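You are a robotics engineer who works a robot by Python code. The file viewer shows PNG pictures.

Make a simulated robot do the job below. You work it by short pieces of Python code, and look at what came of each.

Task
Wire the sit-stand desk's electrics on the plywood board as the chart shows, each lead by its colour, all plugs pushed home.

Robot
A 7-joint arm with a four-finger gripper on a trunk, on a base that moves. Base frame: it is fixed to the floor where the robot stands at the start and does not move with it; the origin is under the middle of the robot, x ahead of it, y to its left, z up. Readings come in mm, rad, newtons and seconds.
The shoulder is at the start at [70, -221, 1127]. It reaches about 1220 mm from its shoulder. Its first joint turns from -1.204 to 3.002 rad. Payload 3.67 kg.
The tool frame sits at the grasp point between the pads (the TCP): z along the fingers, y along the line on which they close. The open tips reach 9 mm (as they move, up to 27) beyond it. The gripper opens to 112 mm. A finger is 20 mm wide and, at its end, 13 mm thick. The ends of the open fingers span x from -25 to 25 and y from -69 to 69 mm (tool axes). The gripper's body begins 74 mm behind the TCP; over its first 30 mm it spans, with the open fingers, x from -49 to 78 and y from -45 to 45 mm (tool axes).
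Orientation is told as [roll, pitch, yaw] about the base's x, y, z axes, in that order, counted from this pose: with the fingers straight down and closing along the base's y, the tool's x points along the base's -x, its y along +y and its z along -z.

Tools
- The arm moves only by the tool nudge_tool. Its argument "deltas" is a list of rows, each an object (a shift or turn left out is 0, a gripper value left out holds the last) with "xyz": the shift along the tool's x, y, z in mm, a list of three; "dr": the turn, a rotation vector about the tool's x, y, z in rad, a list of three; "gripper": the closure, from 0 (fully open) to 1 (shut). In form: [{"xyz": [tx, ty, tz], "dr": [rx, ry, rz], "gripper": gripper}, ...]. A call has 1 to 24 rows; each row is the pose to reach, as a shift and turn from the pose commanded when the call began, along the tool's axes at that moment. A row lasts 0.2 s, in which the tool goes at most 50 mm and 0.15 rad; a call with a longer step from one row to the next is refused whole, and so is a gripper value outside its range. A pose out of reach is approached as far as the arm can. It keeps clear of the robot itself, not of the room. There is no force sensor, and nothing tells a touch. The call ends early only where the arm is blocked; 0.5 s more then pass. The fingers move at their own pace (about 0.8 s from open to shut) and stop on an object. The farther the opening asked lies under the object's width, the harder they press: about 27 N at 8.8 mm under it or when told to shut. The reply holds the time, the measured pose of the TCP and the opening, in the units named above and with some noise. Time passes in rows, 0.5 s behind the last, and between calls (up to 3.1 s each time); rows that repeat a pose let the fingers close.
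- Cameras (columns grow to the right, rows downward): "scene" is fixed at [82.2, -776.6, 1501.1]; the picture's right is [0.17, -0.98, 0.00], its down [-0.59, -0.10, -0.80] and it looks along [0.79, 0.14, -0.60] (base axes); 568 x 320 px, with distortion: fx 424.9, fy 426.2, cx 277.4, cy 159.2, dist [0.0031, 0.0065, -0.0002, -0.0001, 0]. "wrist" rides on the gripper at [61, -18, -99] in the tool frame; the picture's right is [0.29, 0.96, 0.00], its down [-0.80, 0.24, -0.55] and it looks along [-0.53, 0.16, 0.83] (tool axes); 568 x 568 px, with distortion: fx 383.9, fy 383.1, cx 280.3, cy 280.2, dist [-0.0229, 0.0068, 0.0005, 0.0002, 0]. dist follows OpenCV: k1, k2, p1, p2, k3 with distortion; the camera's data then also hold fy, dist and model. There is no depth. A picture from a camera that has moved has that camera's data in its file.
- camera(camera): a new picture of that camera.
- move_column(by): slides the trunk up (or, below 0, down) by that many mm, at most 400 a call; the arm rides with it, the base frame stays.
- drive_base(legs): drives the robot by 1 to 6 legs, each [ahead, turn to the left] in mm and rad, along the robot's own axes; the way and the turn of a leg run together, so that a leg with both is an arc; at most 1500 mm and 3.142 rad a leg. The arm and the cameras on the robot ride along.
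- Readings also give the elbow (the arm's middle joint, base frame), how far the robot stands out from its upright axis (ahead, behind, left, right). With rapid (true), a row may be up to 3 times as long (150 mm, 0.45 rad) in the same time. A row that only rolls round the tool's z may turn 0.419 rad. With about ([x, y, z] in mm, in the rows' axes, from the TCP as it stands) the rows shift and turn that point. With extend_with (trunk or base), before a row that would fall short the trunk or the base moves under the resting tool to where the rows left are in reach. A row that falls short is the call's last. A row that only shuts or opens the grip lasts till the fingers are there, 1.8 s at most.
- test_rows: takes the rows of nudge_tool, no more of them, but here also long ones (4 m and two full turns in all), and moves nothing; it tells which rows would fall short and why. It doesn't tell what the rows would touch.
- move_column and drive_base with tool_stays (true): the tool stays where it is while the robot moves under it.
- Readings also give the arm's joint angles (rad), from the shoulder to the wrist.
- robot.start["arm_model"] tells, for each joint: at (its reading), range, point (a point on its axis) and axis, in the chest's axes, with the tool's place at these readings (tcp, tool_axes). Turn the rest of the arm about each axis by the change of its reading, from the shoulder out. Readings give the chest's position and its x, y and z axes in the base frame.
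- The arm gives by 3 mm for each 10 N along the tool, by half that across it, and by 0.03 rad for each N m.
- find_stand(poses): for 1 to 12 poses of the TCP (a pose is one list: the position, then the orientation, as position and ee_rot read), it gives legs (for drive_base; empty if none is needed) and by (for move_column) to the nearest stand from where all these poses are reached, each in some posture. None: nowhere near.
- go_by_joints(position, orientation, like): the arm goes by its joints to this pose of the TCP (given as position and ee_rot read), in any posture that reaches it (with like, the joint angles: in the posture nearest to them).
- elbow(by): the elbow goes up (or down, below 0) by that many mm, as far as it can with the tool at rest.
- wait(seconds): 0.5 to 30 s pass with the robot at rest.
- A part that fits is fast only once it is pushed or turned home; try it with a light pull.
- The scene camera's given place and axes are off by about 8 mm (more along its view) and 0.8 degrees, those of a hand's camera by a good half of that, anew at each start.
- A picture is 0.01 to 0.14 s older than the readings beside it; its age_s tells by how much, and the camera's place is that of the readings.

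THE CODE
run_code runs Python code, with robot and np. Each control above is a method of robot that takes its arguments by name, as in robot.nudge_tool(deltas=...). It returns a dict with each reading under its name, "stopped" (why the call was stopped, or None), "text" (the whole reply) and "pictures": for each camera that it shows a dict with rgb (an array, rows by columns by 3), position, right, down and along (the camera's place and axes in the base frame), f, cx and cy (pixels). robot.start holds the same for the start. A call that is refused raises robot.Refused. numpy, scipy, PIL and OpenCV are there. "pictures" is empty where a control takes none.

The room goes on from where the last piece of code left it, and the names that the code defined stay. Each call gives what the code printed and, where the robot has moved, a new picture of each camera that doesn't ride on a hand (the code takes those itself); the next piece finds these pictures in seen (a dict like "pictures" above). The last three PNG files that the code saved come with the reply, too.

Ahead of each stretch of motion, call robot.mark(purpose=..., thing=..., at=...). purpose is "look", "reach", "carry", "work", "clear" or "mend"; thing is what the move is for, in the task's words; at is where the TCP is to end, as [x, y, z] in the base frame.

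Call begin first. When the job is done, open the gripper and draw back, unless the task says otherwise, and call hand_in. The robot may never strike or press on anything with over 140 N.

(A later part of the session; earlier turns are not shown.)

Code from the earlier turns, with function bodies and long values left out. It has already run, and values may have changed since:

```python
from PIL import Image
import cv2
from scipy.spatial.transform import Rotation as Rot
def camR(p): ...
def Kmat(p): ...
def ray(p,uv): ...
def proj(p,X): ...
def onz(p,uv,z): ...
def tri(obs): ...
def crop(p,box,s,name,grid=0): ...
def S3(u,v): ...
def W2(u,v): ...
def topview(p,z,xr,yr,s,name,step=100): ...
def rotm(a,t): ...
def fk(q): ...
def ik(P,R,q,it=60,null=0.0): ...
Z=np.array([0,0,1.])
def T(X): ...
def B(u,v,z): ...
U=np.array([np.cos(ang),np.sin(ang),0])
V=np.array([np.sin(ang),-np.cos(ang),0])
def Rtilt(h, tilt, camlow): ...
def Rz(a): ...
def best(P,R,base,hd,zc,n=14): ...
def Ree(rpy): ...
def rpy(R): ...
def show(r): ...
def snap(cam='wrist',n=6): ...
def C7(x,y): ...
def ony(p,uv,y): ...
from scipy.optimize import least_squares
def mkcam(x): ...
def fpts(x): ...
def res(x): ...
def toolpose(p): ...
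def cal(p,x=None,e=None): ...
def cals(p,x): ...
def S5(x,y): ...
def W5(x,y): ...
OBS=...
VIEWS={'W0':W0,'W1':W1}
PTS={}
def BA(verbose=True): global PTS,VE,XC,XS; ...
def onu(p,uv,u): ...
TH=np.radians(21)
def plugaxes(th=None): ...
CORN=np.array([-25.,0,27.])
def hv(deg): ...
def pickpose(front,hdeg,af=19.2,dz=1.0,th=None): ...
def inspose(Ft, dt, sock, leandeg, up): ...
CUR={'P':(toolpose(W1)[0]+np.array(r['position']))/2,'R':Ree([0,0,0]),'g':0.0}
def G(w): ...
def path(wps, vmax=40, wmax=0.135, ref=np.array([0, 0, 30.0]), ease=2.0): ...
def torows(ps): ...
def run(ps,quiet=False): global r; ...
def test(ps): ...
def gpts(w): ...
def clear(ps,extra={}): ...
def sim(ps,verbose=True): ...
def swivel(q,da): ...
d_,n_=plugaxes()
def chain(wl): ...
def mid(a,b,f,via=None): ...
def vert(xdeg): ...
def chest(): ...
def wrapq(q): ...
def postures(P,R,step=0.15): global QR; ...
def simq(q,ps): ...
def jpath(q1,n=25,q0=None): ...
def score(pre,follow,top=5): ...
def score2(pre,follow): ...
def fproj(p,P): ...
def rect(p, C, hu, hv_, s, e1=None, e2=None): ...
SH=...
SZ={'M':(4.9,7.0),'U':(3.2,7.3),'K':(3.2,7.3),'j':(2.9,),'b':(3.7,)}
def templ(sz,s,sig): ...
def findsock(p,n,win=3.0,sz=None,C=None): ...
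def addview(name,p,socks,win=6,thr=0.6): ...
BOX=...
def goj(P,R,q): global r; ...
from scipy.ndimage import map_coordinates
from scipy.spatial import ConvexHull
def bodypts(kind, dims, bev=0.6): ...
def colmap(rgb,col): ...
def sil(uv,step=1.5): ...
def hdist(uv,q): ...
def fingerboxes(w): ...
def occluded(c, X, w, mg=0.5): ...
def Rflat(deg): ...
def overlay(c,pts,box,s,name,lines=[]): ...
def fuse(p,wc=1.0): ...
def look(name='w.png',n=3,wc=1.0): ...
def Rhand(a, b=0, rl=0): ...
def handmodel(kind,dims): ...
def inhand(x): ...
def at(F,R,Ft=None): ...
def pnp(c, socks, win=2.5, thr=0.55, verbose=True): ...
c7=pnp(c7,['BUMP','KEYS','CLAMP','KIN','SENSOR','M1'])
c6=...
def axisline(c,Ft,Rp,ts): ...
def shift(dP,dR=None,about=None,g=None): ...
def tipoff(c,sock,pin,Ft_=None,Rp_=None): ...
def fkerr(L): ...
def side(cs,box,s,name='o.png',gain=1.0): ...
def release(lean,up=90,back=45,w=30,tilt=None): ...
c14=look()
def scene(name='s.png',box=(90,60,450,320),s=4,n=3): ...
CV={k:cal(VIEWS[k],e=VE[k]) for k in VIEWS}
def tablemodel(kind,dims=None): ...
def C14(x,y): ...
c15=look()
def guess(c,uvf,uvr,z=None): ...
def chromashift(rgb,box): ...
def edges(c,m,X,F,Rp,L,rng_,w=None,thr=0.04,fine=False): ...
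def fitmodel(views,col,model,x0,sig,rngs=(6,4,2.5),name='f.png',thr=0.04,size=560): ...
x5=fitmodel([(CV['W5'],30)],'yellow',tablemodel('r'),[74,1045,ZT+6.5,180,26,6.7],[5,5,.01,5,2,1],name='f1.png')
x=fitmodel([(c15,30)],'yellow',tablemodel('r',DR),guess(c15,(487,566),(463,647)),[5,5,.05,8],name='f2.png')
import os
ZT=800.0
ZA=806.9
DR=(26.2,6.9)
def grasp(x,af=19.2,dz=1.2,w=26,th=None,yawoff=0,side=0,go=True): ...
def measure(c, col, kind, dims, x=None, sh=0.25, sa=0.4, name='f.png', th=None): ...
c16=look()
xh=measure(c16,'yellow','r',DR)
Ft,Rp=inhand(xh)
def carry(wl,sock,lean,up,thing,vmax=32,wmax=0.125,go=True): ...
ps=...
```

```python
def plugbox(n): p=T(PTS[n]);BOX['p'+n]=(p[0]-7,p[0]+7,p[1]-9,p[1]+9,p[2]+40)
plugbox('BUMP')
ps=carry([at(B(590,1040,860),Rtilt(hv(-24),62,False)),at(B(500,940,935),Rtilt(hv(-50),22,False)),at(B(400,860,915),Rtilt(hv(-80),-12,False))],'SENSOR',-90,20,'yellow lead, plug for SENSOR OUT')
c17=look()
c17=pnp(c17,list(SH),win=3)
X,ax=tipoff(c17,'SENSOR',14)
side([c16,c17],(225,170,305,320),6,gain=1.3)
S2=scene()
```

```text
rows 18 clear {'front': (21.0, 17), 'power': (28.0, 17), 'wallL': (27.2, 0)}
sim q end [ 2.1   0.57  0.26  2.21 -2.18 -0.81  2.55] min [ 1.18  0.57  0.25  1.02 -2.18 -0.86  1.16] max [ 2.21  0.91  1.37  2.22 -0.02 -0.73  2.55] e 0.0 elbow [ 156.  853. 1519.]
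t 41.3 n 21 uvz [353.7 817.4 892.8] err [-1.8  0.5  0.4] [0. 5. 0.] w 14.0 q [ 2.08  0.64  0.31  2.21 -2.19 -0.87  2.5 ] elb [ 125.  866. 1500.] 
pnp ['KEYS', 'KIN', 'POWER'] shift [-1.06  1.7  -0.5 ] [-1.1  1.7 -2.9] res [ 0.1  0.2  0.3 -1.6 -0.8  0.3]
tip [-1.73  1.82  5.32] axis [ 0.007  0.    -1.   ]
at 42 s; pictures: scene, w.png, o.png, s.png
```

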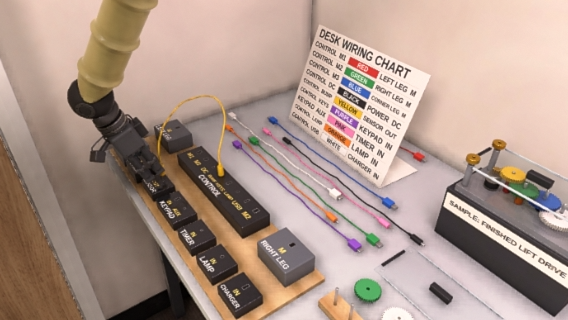

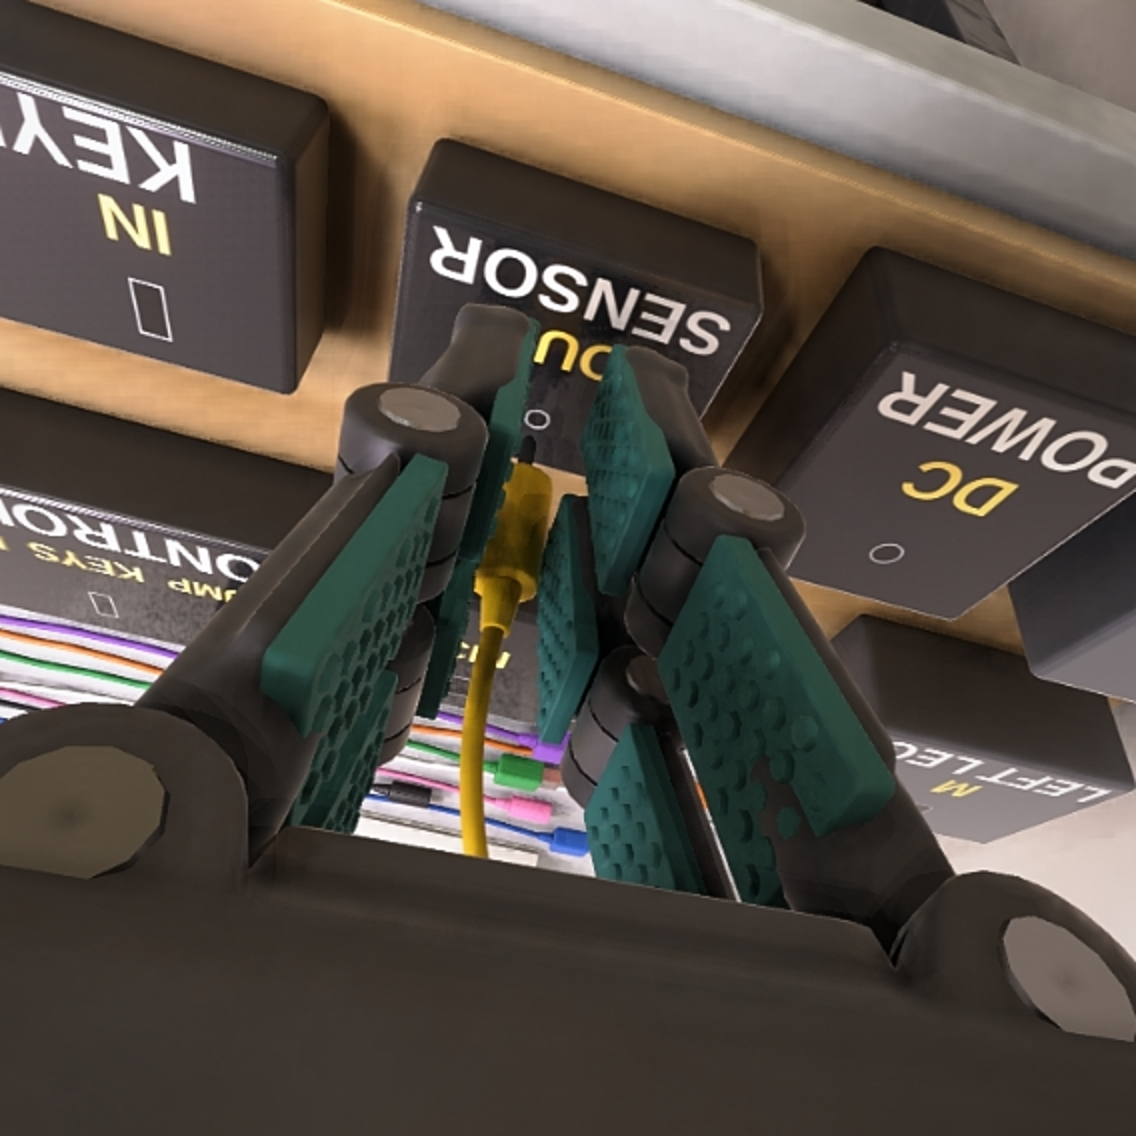

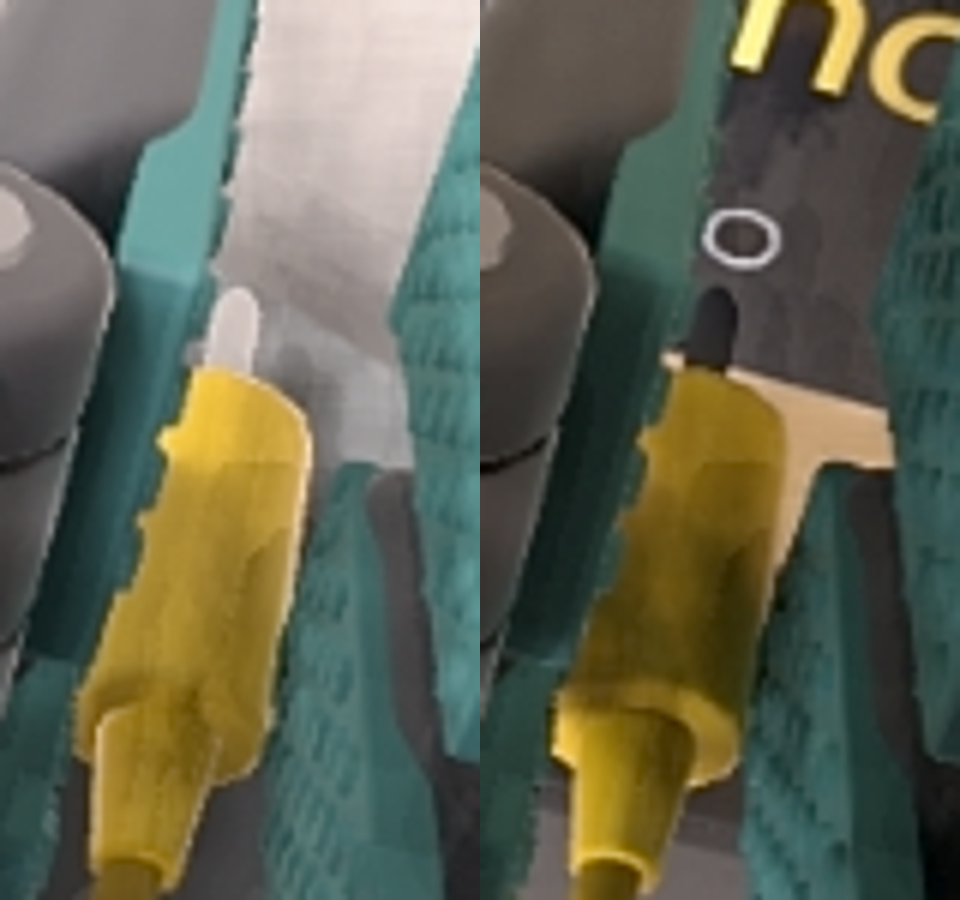

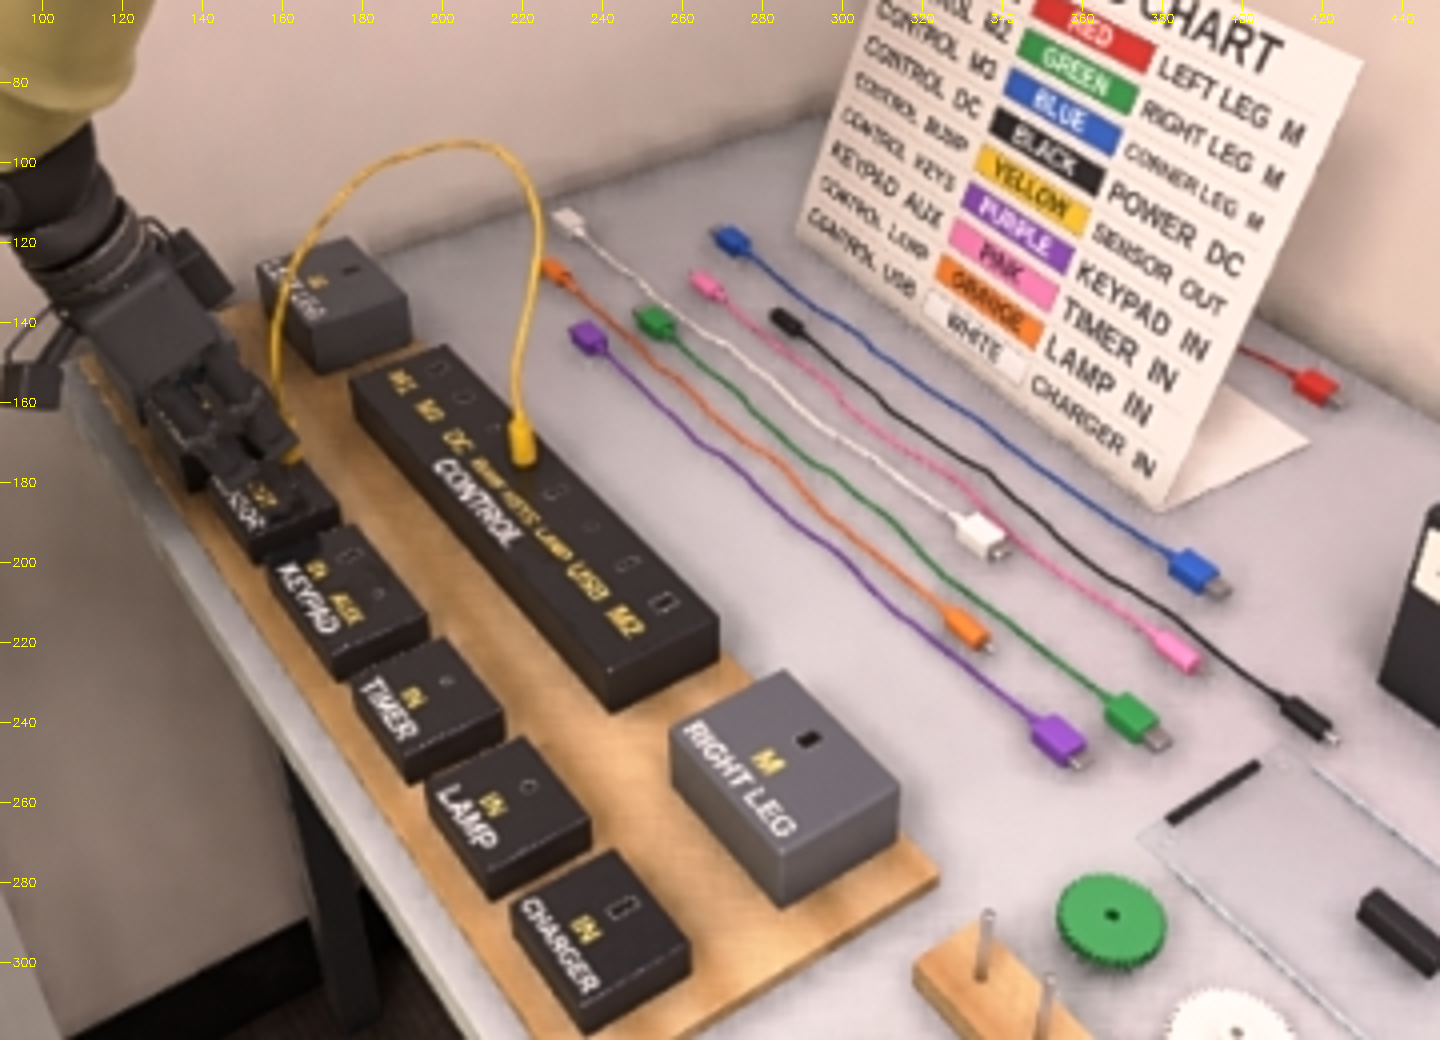

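```python
YAW={n:0.0 for n in SH}
def outline(sz,yaw=0):
    if len(sz)==1:
        a=np.linspace(0,2*np.pi,48,endpoint=False);n=np.c_[np.cos(a),np.sin(a)];p=n*sz[0]
    else:
        p=[];n=[]
        for s in(-1,1):
            for t in np.linspace(-sz[1]+.8,sz[1]-.8,14):p.append((s*sz[0],t));n.append((s,0))
            for t in np.linspace(-sz[0]+.8,sz[0]-.8,12):p.append((t,s*sz[1]));n.append((0,s))
        p=np.array(p);n=np.array(n,float)
    e1,e2=hv(yaw),hv(yaw+90);return p[:,:1]*e1+p[:,1:]*e2,n[:,:1]*e1+n[:,1:]*e2
SZN={n:SZ[SH[n]] for n in SH}
from scipy.optimize import minimize
from scipy.ndimage import spline_filter
def ridge(c,C,sz,yaw):
    if 'lg' not in c: c['lg']=spline_filter(np.log(cv2.cvtColor(c['rgb'],cv2.COLOR_RGB2GRAY).astype('f8')+25))
    p,n=outline(sz,yaw);C=np.asarray(C)[...,None,:];a=fproj(c,C+p);t=np.cross(n,Z);b=fproj(c,C+p+.3*t)-a;b=np.stack([b[...,1],-b[...,0]],-1);b/=np.linalg.norm(b,axis=-1,keepdims=True)
    f=lambda q:map_coordinates(c['lg'],[q[...,1],q[...,0]],order=3,prefilter=False,mode='nearest')
    m,l,r_=f(a),f(a+1.5*b),f(a-1.5*b);v=m-(l+r_)/2-0.3*np.abs(l-r_)
    return np.tanh(np.clip(v,-.02,None)/.5).mean(-1)
def findsock(c,n,win=3.0,free=False):
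    C=PTS[n];uv=fproj(c,C)
    if not(10<uv[0]<557 and 10<uv[1]<557) or (C-c['position'])@c['along']<0:return None
    if 'w' in c and occluded(c,C[None]+outline(SZN[n])[0][::4],c['w']+.5,0).mean()>.55:return None
    if (c['Rt'].T@(C-c['position']))@np.array([0.42,0,0.91])/np.linalg.norm(C-c['position'])<0.33:return None
    g=np.arange(-win,win+.01,.25);Cs=C+g[:,None,None]*U+g[None,:,None]*V;m=ridge(c,Cs,SZN[n],YAW[n]);i,j=np.unravel_index(m.argmax(),m.shape);k=len(SZN[n])
    if free: f=lambda x:-ridge(c,C+x[0]*U+x[1]*V,np.array(SZN[n])+x[3:3+k],YAW[n]+x[2]*5);x0=np.r_[g[i],g[j],0,np.zeros(k)]
    else: f=lambda x:-ridge(c,C+x[0]*U+x[1]*V,SZN[n],YAW[n]);x0=np.r_[g[i],g[j]]
    s=minimize(f,x0,method='Nelder-Mead',options=dict(xatol=.01,fatol=1e-4,initial_simplex=np.vstack([x0,x0+.2*np.eye(len(x0))])))
    con=-s.fun/(np.percentile(m,90)+.01)
    o=(fproj(c,C+s.x[0]*U+s.x[1]*V),float(con/3),s.x[:2],float(-s.fun))
    return o+((round(YAW[n]+s.x[2]*5,1) if k==2 else 0,(np.array(SZN[n])+s.x[3:]).round(2)),) if free else o
for nm,c in [('17',c17),('14',c14),('7',c7),('3',CV['W3']),('4',CV['W4']),('5',CV['W5'])]:
    for n in SH:
        f=findsock(c,n,3,True)
        if f:print(nm,n,'con %.2f'%f[1],f[2].round(2),'v %.2f'%f[3],f[4])
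```

```text
17 M3 con 0.75 [-2.63  0.96] v 0.43 (np.float64(-4.4), array([4.43, 6.89]))
17 KEYS con 0.73 [ 0.03 -0.38] v 0.62 (np.float64(1.2), array([3.1 , 6.89]))
17 KIN con 1.22 [-0.24  0.91] v 0.93 (np.float64(0.6), array([3.15, 6.9 ]))
17 SENSOR con 1.79 [-1.06  1.33] v 0.97 (0, array([2.57]))
17 POWER con 1.70 [ 0.17 -0.41] v 0.88 (0, array([3.47]))
14 M1 con 0.74 [-0.49  1.04] v 0.80 (np.float64(1.5), array([4.85, 6.75]))
14 M3 con 0.75 [-0.64 -1.89] v 0.59 (np.float64(2.6), array([4.94, 3.61]))
14 LLEG con 0.59 [-1.3  1. ] v 0.23 (np.float64(1.0), array([5.95, 7.01]))
14 KEYS con 0.97 [-0.08  1.28] v 0.94 (np.float64(0.2), array([3.17, 6.95]))
14 KIN con 0.83 [-0.32  1.7 ] v 0.87 (np.float64(0.6), array([3.11, 6.92]))
14 BUMP con 0.55 [-2.41 -0.83] v 0.08 (0, array([3.05]))
14 AUX con 1.64 [-0.17  1.67] v 0.95 (0, array([2.63]))
14 DC con 1.02 [-0.31  1.52] v 0.45 (0, array([3.39]))
7 KEYS con 1.00 [0.06 0.05] v 0.98 (np.float64(0.3), array([3.18, 6.98]))
7 KIN con 0.80 [ 0.15 -0.18] v 0.90 (np.float64(1.4), array([3.15, 7.02]))
7 BUMP con 1.80 [-0.05  0.12] v 0.86 (0, array([2.58]))
7 CLAMP con 2.91 [0.03 0.03] v 0.92 (0, array([3.59]))
3 M2 con 0.79 [-0.02  0.02] v 0.96 (np.float64(-0.6), array([4.97, 6.85]))
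3 RLEG con 0.76 [ 0.01 -0.01] v 0.60 (np.float64(0.3), array([4.97, 6.85]))
3 USB con 0.78 [-0.01 -0.01] v 0.97 (np.float64(0.0), array([3.21, 7.01]))
3 CHARGER con 0.88 [-0.    0.01] v 0.49 (np.float64(0.7), array([3.13, 6.99]))
3 TIMER con 2.32 [-3.69  5.87] v 0.47 (0, array([0.]))
3 LAMP con 0.05 [-1.28 -2.  ] v 0.00 (0, array([3.49]))
4 RLEG con 0.70 [0.24 0.25] v 0.64 (np.float64(1.2), array([5.01, 6.82]))
4 CHARGER con 0.65 [-0.05 -0.05] v 0.73 (np.float64(-0.7), array([3.17, 7.01]))
5 M2 con 1.58 [ 0.01 -0.04] v 0.56 (np.float64(0.1), array([4.94, 6.85]))
5 RLEG con 0.76 [0.86 0.15] v 0.40 (np.float64(0.8), array([5.07, 6.78]))
at 42 s; pictures: none, as the robot has not moved
```

```python
SZ={'M':(4.97,6.87),'U':(3.2,7.0),'K':(3.16,6.95),'j':(2.58,),'b':(3.5,)};SZN={n:SZ[SH[n]] for n in SH};YAW={n:0.3 for n in SH}
DONE={'BUMP'}
def socks(c,win=3,thr=.55,only=None,skip=True):
    ob={}
    for n in (only or SH):
        if skip and n in DONE: continue
        f=findsock(c,n,win)
        if f and f[3]>(thr if n not in('LLEG','RLEG','CORNER') else thr*.7) and np.abs(f[2]).max()<win+.3:ob[n]=f
    return ob
def addview(name,c,only=None,win=3,thr=.55,skip=True):
    VIEWS[name]=c['raw'];ob=socks(c,win,thr,only,skip);OBS.setdefault(name,{}).update({n:f[0] for n,f in ob.items()});print(name,{n:(round(f[3],2),f[2].round(1).tolist()) for n,f in ob.items()})
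def recal(c):
    Pt,Rt=toolpose(c['raw']);return dict(c,**cal(c['raw'],e=np.r_[c['Pt']-Pt,Rot.from_matrix(c['Rt']@Rt.T).as_rotvec()]))
def pnp(c,only=None,win=3,thr=.55,verbose=True,main=None):
    if 'e0' not in c: c['e0']=np.r_[c['Pt']-toolpose(c['raw'])[0],Rot.from_matrix(c['Rt']@toolpose(c['raw'])[1].T).as_rotvec()]
    e0=c['e0'];c=recal(c);ob={n:f[0] for n,f in socks(c,win,thr,only).items()}
    if not ob: print('no sockets');return c
    def f(e):
        cc=cal(c['raw'],e=e);return np.r_[np.concatenate([(fproj(cc,PTS[n])-o)/(.15 if n==main else .45) for n,o in ob.items()]),(e-e0)[:3]/.6,(e-e0)[3:]/.0015]
    s=least_squares(f,e0,x_scale=[1,1,1,.002,.002,.002],loss='soft_l1');o=dict(c,**cal(c['raw'],e=s.x));o['ob']=ob
    if verbose:print('pnp shift',T((s.x-e0)[:3]).round(2),(T((s.x-e0)[3:])*1000).round(1),{n:(fproj(o,PTS[n])-v).round(1).tolist() for n,v in ob.items()})
    return o
for k in('W3','W2','W4','W5'):
    c=cal(VIEWS[k],e=VE[k]);c['raw']=VIEWS[k];addview(k,c,[n for n in ('M2','USB','CLAMP','RLEG','CHARGER')],2,.45)
addview('W7',recal(c7),['BUMP','KEYS','CLAMP','KIN'],2,skip=False);addview('W14',recal(c14),['KEYS','KIN','AUX','M1'])
addview('W17',recal(c17),['KEYS','KIN','SENSOR','POWER'])
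BA()
c17=pnp(c17,main='SENSOR');c16=recal(c16)
xh=measure(c16,'yellow','r',DR,name=None);xh[2]-=.25;Ft,Rp=inhand(xh)
X,ax=tipoff(c17,'SENSOR',14)
```

```text
W3 {'M2': (0.96, [-0.0, 0.0]), 'USB': (0.97, [-0.0, -0.0]), 'RLEG': (0.6, [0.0, -0.0]), 'CHARGER': (0.48, [0.0, 0.0])}
W2 {'M2': (0.95, [-0.1, -0.0]), 'USB': (0.96, [0.0, 0.0]), 'RLEG': (0.67, [-0.0, 0.1])}
W4 {'RLEG': (0.63, [0.2, 0.2]), 'CHARGER': (0.73, [-0.1, -0.1])}
W5 {'M2': (0.56, [0.0, -0.0]), 'RLEG': (0.39, [0.9, 0.2])}
W7 {'BUMP': (0.86, [0.0, 0.1]), 'KEYS': (0.98, [0.1, 0.1]), 'CLAMP': (0.86, [0.0, 0.0]), 'KIN': (0.89, [0.2, -0.1])}
W14 {'KEYS': (0.94, [-0.0, 1.4]), 'KIN': (0.86, [-0.3, 1.8]), 'AUX': (0.95, [-0.1, 1.8]), 'M1': (0.78, [-0.4, 1.1])}
W17 {'KEYS': (0.62, [0.0, -0.4]), 'KIN': (0.93, [-0.2, 0.9]), 'SENSOR': (0.97, [-1.1, 1.3]), 'POWER': (0.88, [0.2, -0.4])}
XC [ 0.62   3.386 -2.291 -0.006 -0.002  0.007] XS [-0.676  4.217 -1.826  0.008 -0.007 -0.011] fing [ 24.746   5.286   8.602 -36.194  56.367] rms 0.4361702745085924
W0 [0.159 0.203 0.166] [ 0.123 -0.158 -0.311]
W1 [-0.221 -0.601  0.261] [-0.408  0.149  0.506]
W3 [-0.092  1.09  -0.216] [0.405 0.02  0.113]
W2 [-0.049  1.053 -0.319] [ 0.258 -0.145 -0.019]
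W4 [ 0.067  0.033 -0.425] [-0.073 -0.263  0.01 ]
W7 [-0.037 -0.391 -0.998] [-0.336 -0.198  0.563]
W5 [ 0.11  -0.799  0.138] [-0.059  0.111  0.09 ]
W14 [ 0.235 -0.371  0.799] [ 0.105  0.207 -0.395]
W17 [-0.161 -0.009  0.555] [-0.103 -0.029 -0.325]
AUX [229.3 845.  837.6]
BUMP [279.  968.5 847.4]
CHARGER [-35.8 844.3 837.7]
CLAMP [199.1 968.3 847.4]
DC [318.9 968.6 847.4]
KEYS [239.1 968.3 847.4]
KIN [269.3 845.1 837.7]
LAMP [ 54.7 844.8 837.6]
LLEG [533.3 969.1 857. ]
M1 [398.9 968.8 847.5]
M2 [119.  968.  847.5]
M3 [359.2 968.6 847.5]
POWER [444.2 848.6 846.1]
RLEG [-16.  967.9 857. ]
SENSOR [354.3 845.4 837.6]
TIMER [144.5 844.7 837.7]
USB [159.  968.2 847.4]
bL [ 476.9 1262.8  806.7]
gL [ 411.2 1147.7  809.8]
kL [ 358.7 1229.6  805.3]
oL [ 523.3 1128.1  803.5]
oR [  34.7 1122.8  807.3]
piL [ 434.2 1209.7  807.8]
puL [ 426.4 1099.7  806.3]
wL [ 578.2 1171.5  806.7]
yL [ 570.2 1034.6  808.1]
yR [  88.  1044.3  807. ]
pnp shift [ 0.86 -1.97  0.49] [ 0.1 -1.   1.4] {'KEYS': [0.0, 0.1], 'KIN': [-0.4, 0.2], 'SENSOR': [0.0, -0.0], 'POWER': [0.3, -0.2]}
prior h,a 4.5 21.09
fit [18.44  4.56 -0.16 21.17  1.1   0.01] n [55] med px 0.27
tip [-0.74 -0.12  5.97] axis [ 0.006 -0.    -1.   ]
at 42 s; pictures: none, as the robot has not moved
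```

```python
def enter(c,sock,pin,depth=3.0,k=0.9):
    X,ax=tipoff(c,sock,pin);dxy=-X*[1,1,0]*k;h=X[2]
    zs=[z for z in (h-6,h-3) if z>2.5]+[h-1.0,h+depth/2,h+depth] if h>2.5 else [max(0,h-1),h+depth/2,h+depth]
    run([shift(dxy-z*Z) for z in zs])
    c2=pnp(look(None));X2,ax=tipoff(c2,sock,pin);return c2,X2
def press(c,sock,extra=7.0):
    X,ax=tipoff(c,sock,0);h=X[2];HOME['z']=CUR['P'][2]-h
    zs=list(np.arange(3.5,h+extra-1,3.5))+[h+extra]
    run([shift(-z*Z) for z in zs]);c2=pnp(look(None),thr=.5);tipoff(c2,sock,0);return c2
def pull(sock,over=1.5):
    dz=HOME['z']+over-CUR['P'][2];run([shift(dz*.55*Z),shift(dz*Z)]);c2=pnp(look(None),thr=.5);tipoff(c2,sock,0);return c2
HOME={}
c17['e0']=VE['W17'];c17=pnp(c17,main='SENSOR')
robot.mark(purpose='work',thing='yellow plug into SENSOR OUT',at=[float(x) for x in (CUR['P']-20*Z).round()])
c18,X=enter(c17,'SENSOR',14)
side([c17,c18],(225,170,305,320),6,gain=1.5)
```

```text
pnp shift [ 0.03 -0.01  0.02] [-0.  -0.1 -0.2] {'KEYS': [-0.1, -0.0], 'KIN': [-0.0, 0.0], 'SENSOR': [0.0, 0.0], 'POWER': [-0.0, -0.0]}
tip [-0.76 -0.29  6.15] axis [ 0.005 -0.002 -1.   ]
t 43.1 n 4 uvz [356.5 816.9 882.6] err [ 0.3 -0.3 -0.6] [ 0.  3. -1.] w 14.0 q [ 2.06  0.64  0.31  2.2  -2.2  -0.87  2.51] elb [ 133.  866. 1493.] 
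pnp shift [-0.24 -0.6   0.44] [ 0.1  0.2 -0.3] {'KIN': [-0.1, -0.1], 'POWER': [0.1, 0.1]}
tip [ 0.25 -0.41 -2.18] axis [ 0.003 -0.001 -1.   ]
at 43 s; pictures: scene, o.png
```

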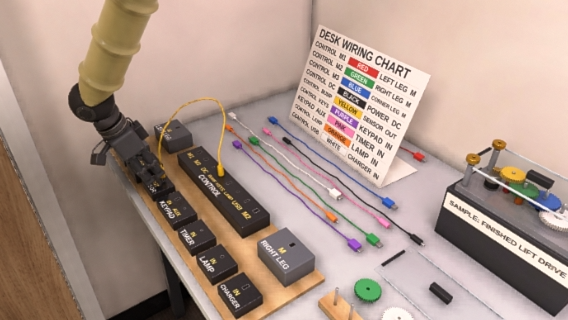

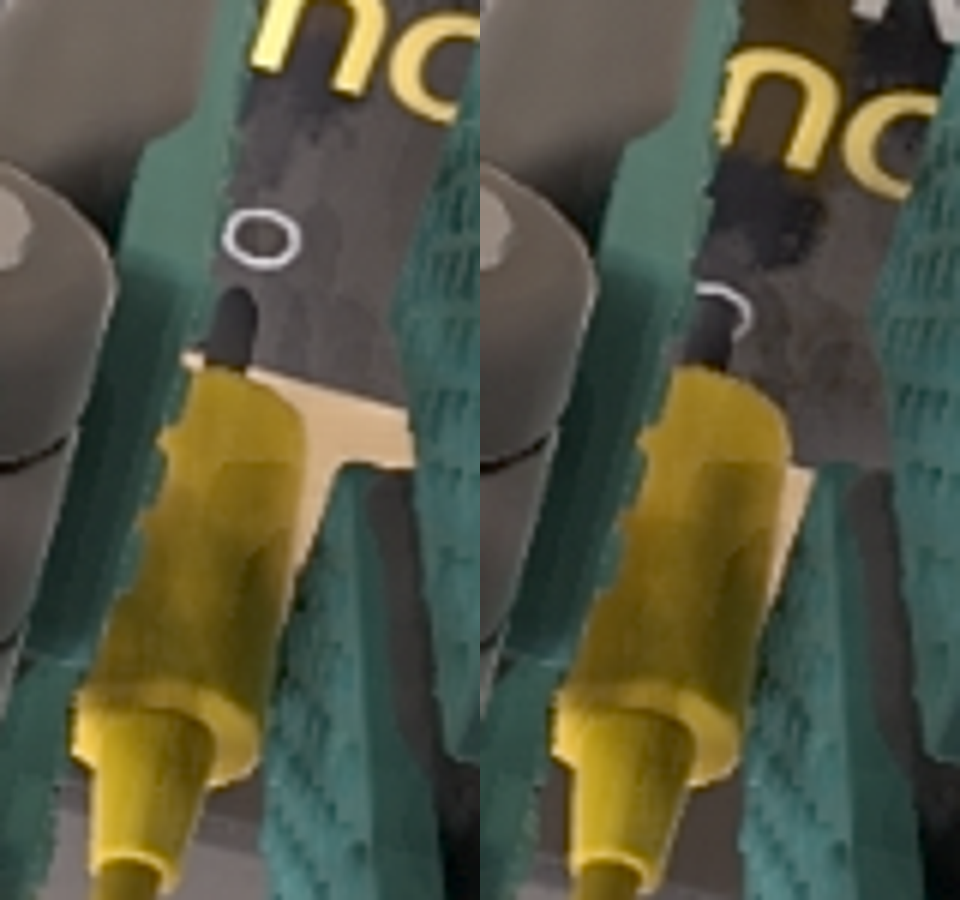

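```python
c19=press(c18,'SENSOR',6.5)
c20=pull('SENSOR',1.0)
side([c19,c20],(225,150,325,320),6,gain=1.5)
```

```text
tip [ 0.21 -0.39 11.82] axis [ 0.003 -0.001 -1.   ]
t 44.4 n 5 uvz [356.3 816.4 871.6] err [ 0.1 -0.8  6.7] [-11.   1.  -6.] w 14.0 q [ 2.02  0.63  0.32  2.19 -2.22 -0.88  2.53] elb [ 139.  871. 1479.] 
pnp shift [ 0.12 -0.72  2.44] [-0.   0.1  0. ] {'KIN': [-0.1, -0.0], 'POWER': [0.2, 0.1]}
tip [ 0.68 -0.47  0.42] axis [ 0.002  0.011 -1.   ]
t 45.2 n 2 uvz [356.3 817.  872. ] err [ 0.1 -0.2 -0.4] [ 2.  1. -3.] w 14.0 q [ 2.03  0.64  0.32  2.19 -2.21 -0.87  2.52] elb [ 141.  870. 1486.] 
pnp shift [-0.03 -0.39  0.81] [-0.  -0.1  0.1] {'KIN': [-0.1, 0.0], 'POWER': [0.1, 0.0]}
tip [ 0.7  -0.42  0.44] axis [ 0.002 -0.003 -1.   ]
at 45 s; pictures: scene, o.png
```

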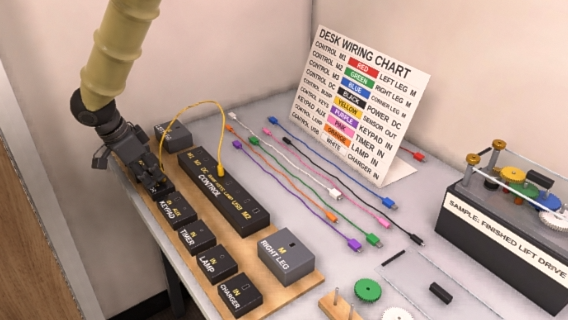

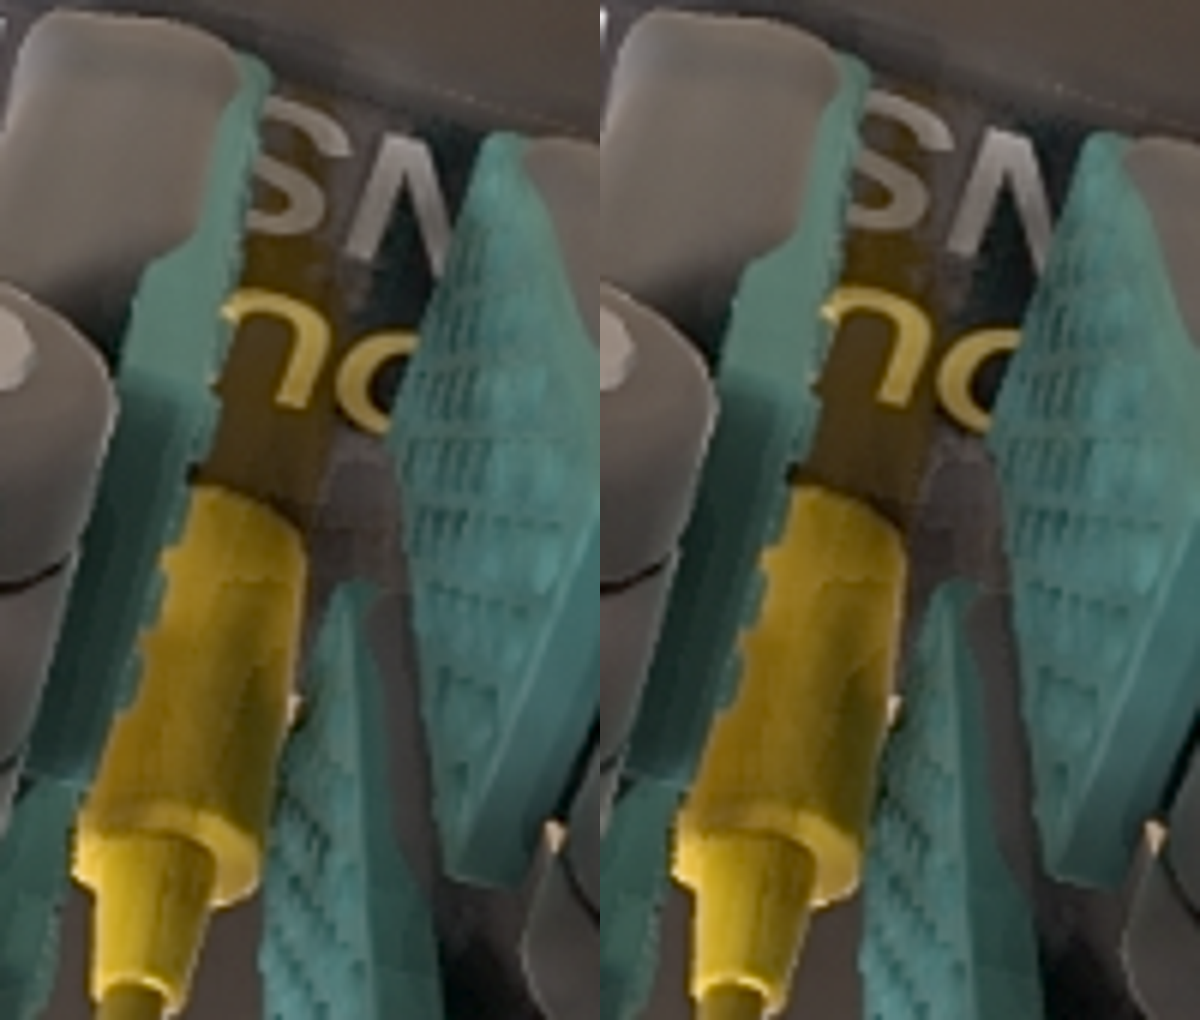

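```python
def upright(deg): return -np.radians(deg)*CUR['R'][:,1]   # turn that lifts the free finger pair
P1,R1,g1=shift(0*Z,upright(1.3),Ft)
print('free finger rises',(P1+R1@np.array([25,0,27])-CUR['P']-CUR['R']@np.array([25,0,27]))[2])
dz=HOME['z']-7.5-CUR['P'][2]
run([shift(dz*f*Z,upright(1.3),Ft) for f in(.3,.7,1)])
c21=pnp(look(None),thr=.5);tipoff(c21,'SENSOR',0)
side([c20,c21],(225,150,325,320),6,gain=1.5)
```

```text
free finger rises -0.9554809810047189
t 46.0 n 3 uvz [356.3 816.3 871.5] err [ 0.1 -0.1  8.2] [ 4.  7. -6.] w 14.0 q [ 2.02  0.63  0.33  2.19 -2.23 -0.89  2.54] elb [ 137.  873. 1482.] 
no sockets
tip [ 0.55 -0.07 -2.95] axis [ 0.005  0.017 -1.   ]
at 46 s; pictures: scene, o.png
```

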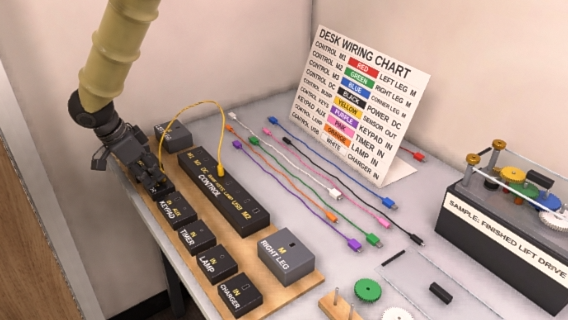

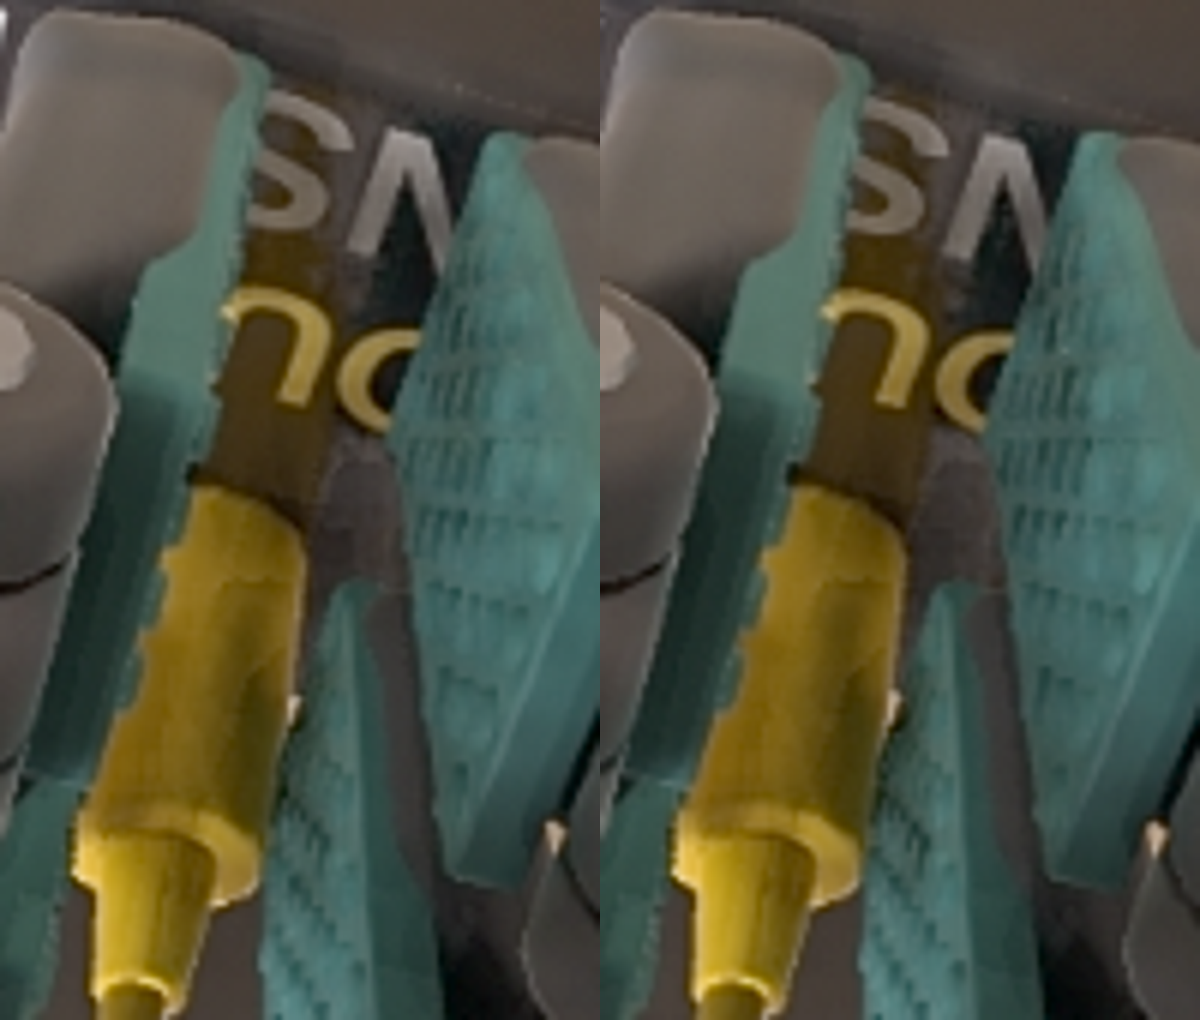

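```python
def upright(deg): return np.radians(deg)*CUR['R'][:,1]
P1,R1,g1=shift(0*Z,upright(2.9),Ft)
print('free finger rises',(P1+R1@np.array([25,0,27])-CUR['P']-CUR['R']@np.array([25,0,27]))[2])
run([shift(2*Z,upright(1.5),Ft),shift(1.5*Z,upright(2.9),Ft),shift(0*Z,upright(2.9),Ft)])
c22=pnp(look(None),win=4.5,thr=.5);tipoff(c22,'SENSOR',0)
side([c21,c22],(225,150,325,320),6,gain=1.5)
```

```text
free finger rises 2.1311230435857738
t 46.7 n 3 uvz [356.3 816.8 871.9] err [ 0.1 -1.4  7.2] [-23.  -2.  -0.] w 14.0 q [ 2.03  0.63  0.32  2.18 -2.2  -0.87  2.51] elb [ 138.  871. 1485.] 
pnp shift [-0.01 -0.35  2.99] [-0.1  0.1 -0. ] {'KIN': [-0.1, -0.0], 'POWER': [0.1, 0.1]}
tip [ 0.77 -0.66  0.25] axis [-0.001 -0.006 -1.   ]
at 47 s; pictures: scene, o.png
```

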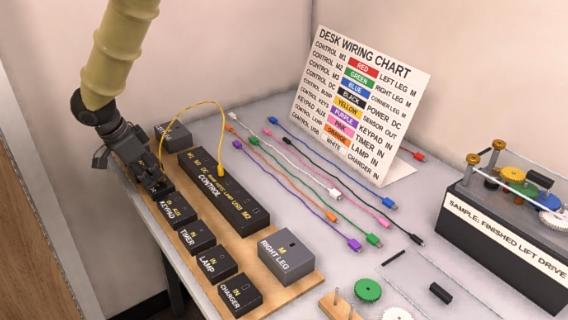

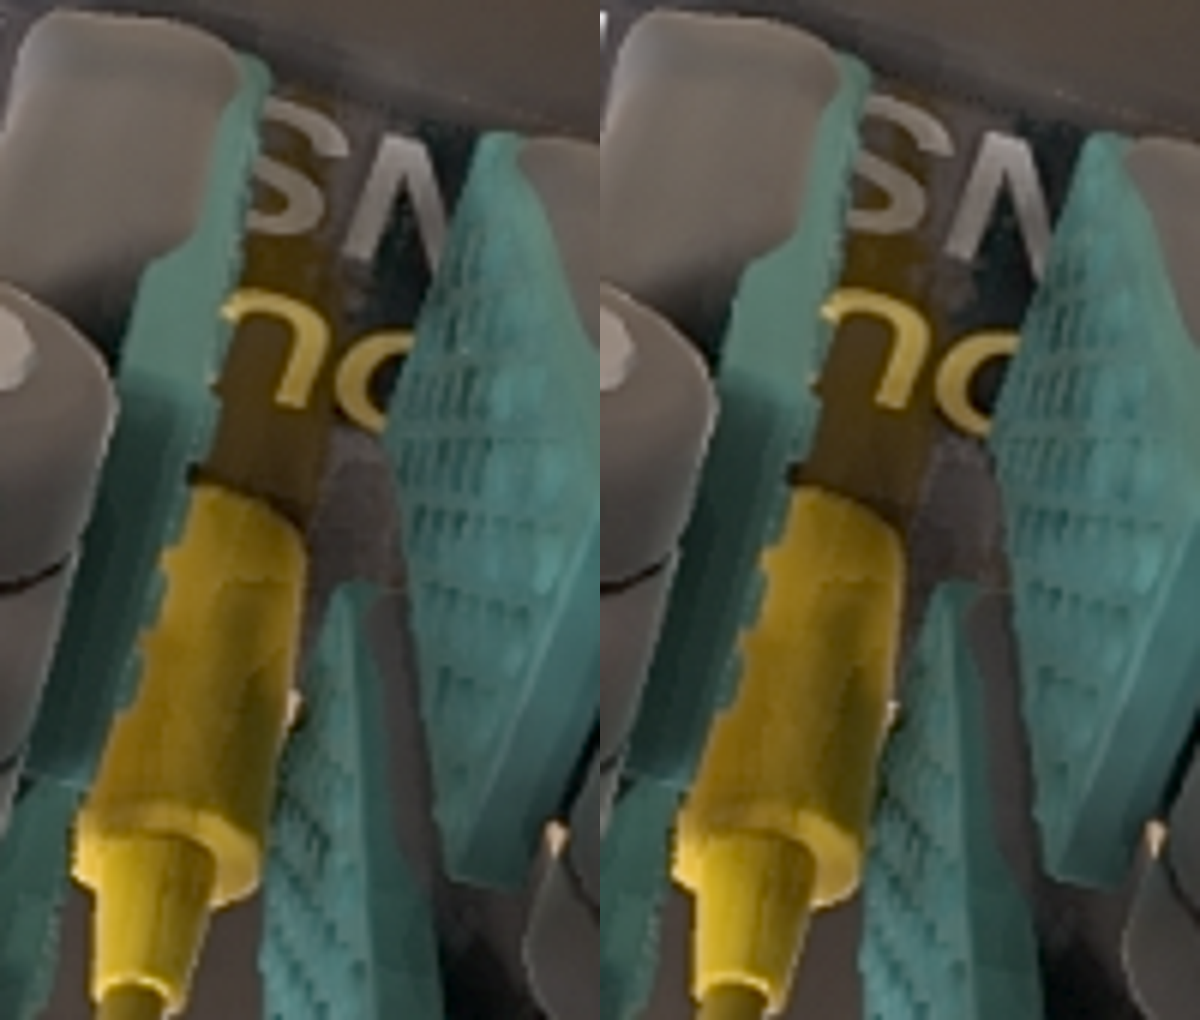

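```python
dz=874.6-CUR['P'][2]
run([shift(dz*.55*Z,upright(-1.6),Ft),shift(dz*Z,upright(-1.6),Ft)])
c23=pnp(look(None,wc=0),thr=.5);tipoff(c23,'SENSOR',0)
side([c22,c23],(225,150,325,320),6,gain=1.5)
```

```text
t 47.3 n 2 uvz [356.3 816.8 872. ] err [ 0.2 -0.4 -1.8] [ 6. -2. -3.] w 14.0 q [ 2.03  0.64  0.32  2.19 -2.2  -0.87  2.51] elb [ 137.  871. 1484.] 
pnp shift [-0.48  0.16  0.19] [-0.  -0.1 -0.2] {'KIN': [-0.1, -0.0], 'POWER': [-0.0, 0.0]}
tip [ 0.8  -0.83  0.38] axis [-0.001 -0.008 -1.   ]
at 47 s; pictures: scene, o.png
```

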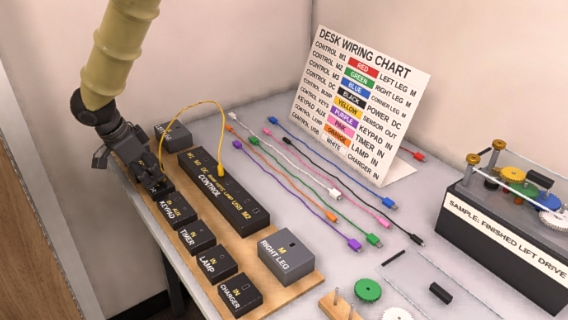

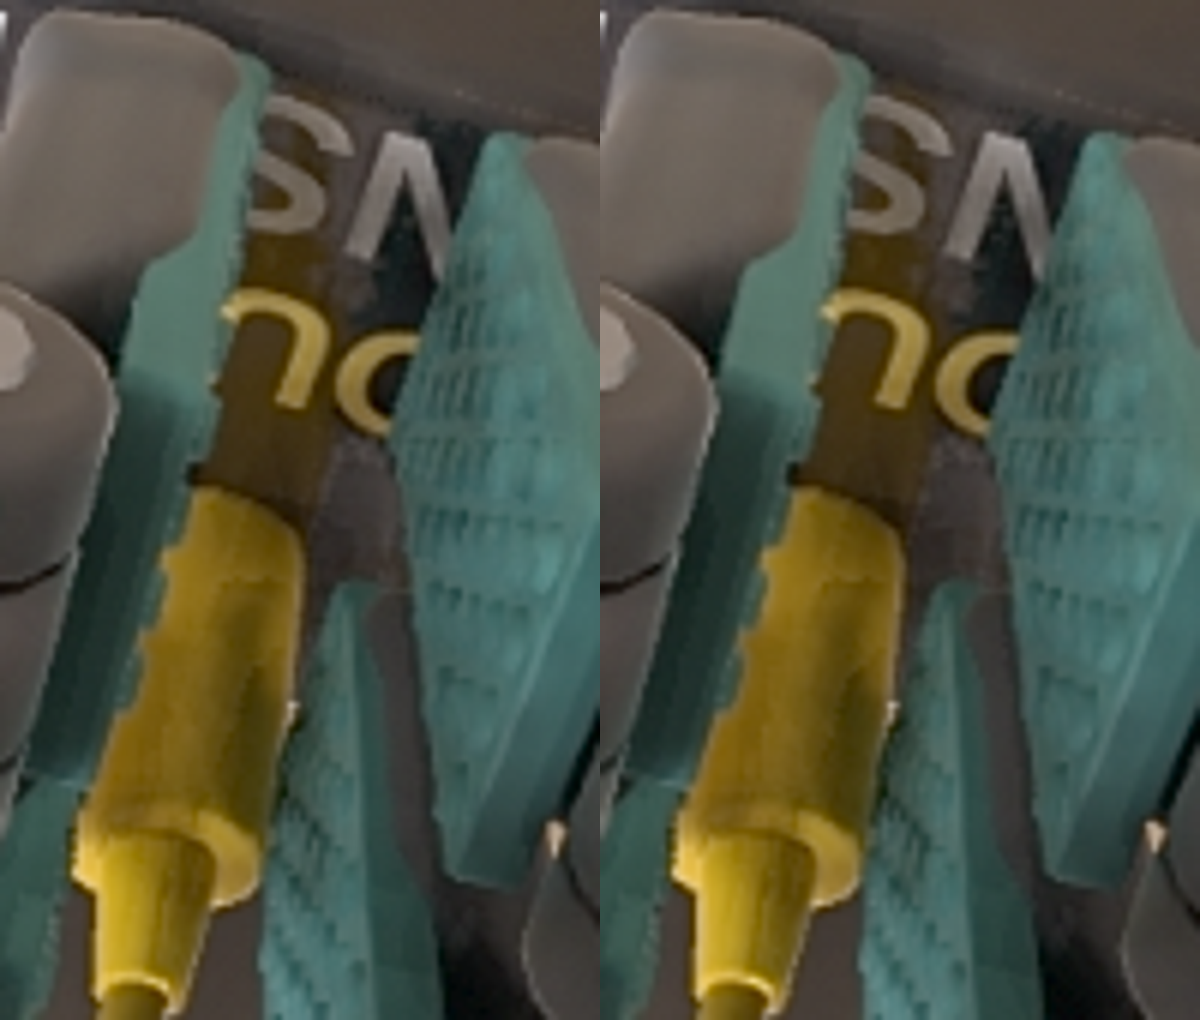

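```python
DONE.add('SENSOR');plugbox('SENSOR')
def release(lean,end,w=30):
    P0,R0=CUR['P'].copy(),CUR['R'].copy();L=hv(lean);P0=P0-1.5*Z
    ps=[(P0,R0,CUR['g']),(P0,R0,G(w))]
    sv=dict(CUR);CUR['P']=P0;CUR['g']=G(w)
    ps+=path([(P0+28*Z+18*L,R0)]+end,vmax=35);CUR.update(sv)
    return ps
ps=release(-90,[at(B(290,790,950),Rtilt(hv(110),15,True)),at(B(170,860,1000),Rtilt(hv(150),15,False)@Rz(0))] if False else [at(B(300,800,945),CUR['R'])])
clear(ps[2:]);sim(ps)
robot.mark(purpose='clear',thing='yellow plug in SENSOR OUT',at=[float(x) for x in ps[-1][0].round()])
run(ps)
c24=look();S2=scene(box=(90,60,330,240),s=5)
```

```text
rows 6 clear {'board': (32.8, 0), 'front': (7.9, 0), 'power': (16.4, 0), 'pSENSOR': (6.3, 0)}
sim q end [ 2.31  0.72  0.23  2.43 -2.14 -0.94  2.47] min [ 2.03  0.63  0.23  2.18 -2.21 -0.94  2.47] max [ 2.31  0.72  0.33  2.43 -2.14 -0.87  2.52] e 0.0 elbow [  54.  840. 1571.]
t 49.5 n 8 uvz [302.7 772.8 981.2] err [ 2.  -0.   0.8] [-1.  4. -0.] w 29.6 q [ 2.32  0.72  0.23  2.43 -2.14 -0.94  2.47] elb [  53.  838. 1570.]
at 50 s; pictures: scene, w.png, s.png
```

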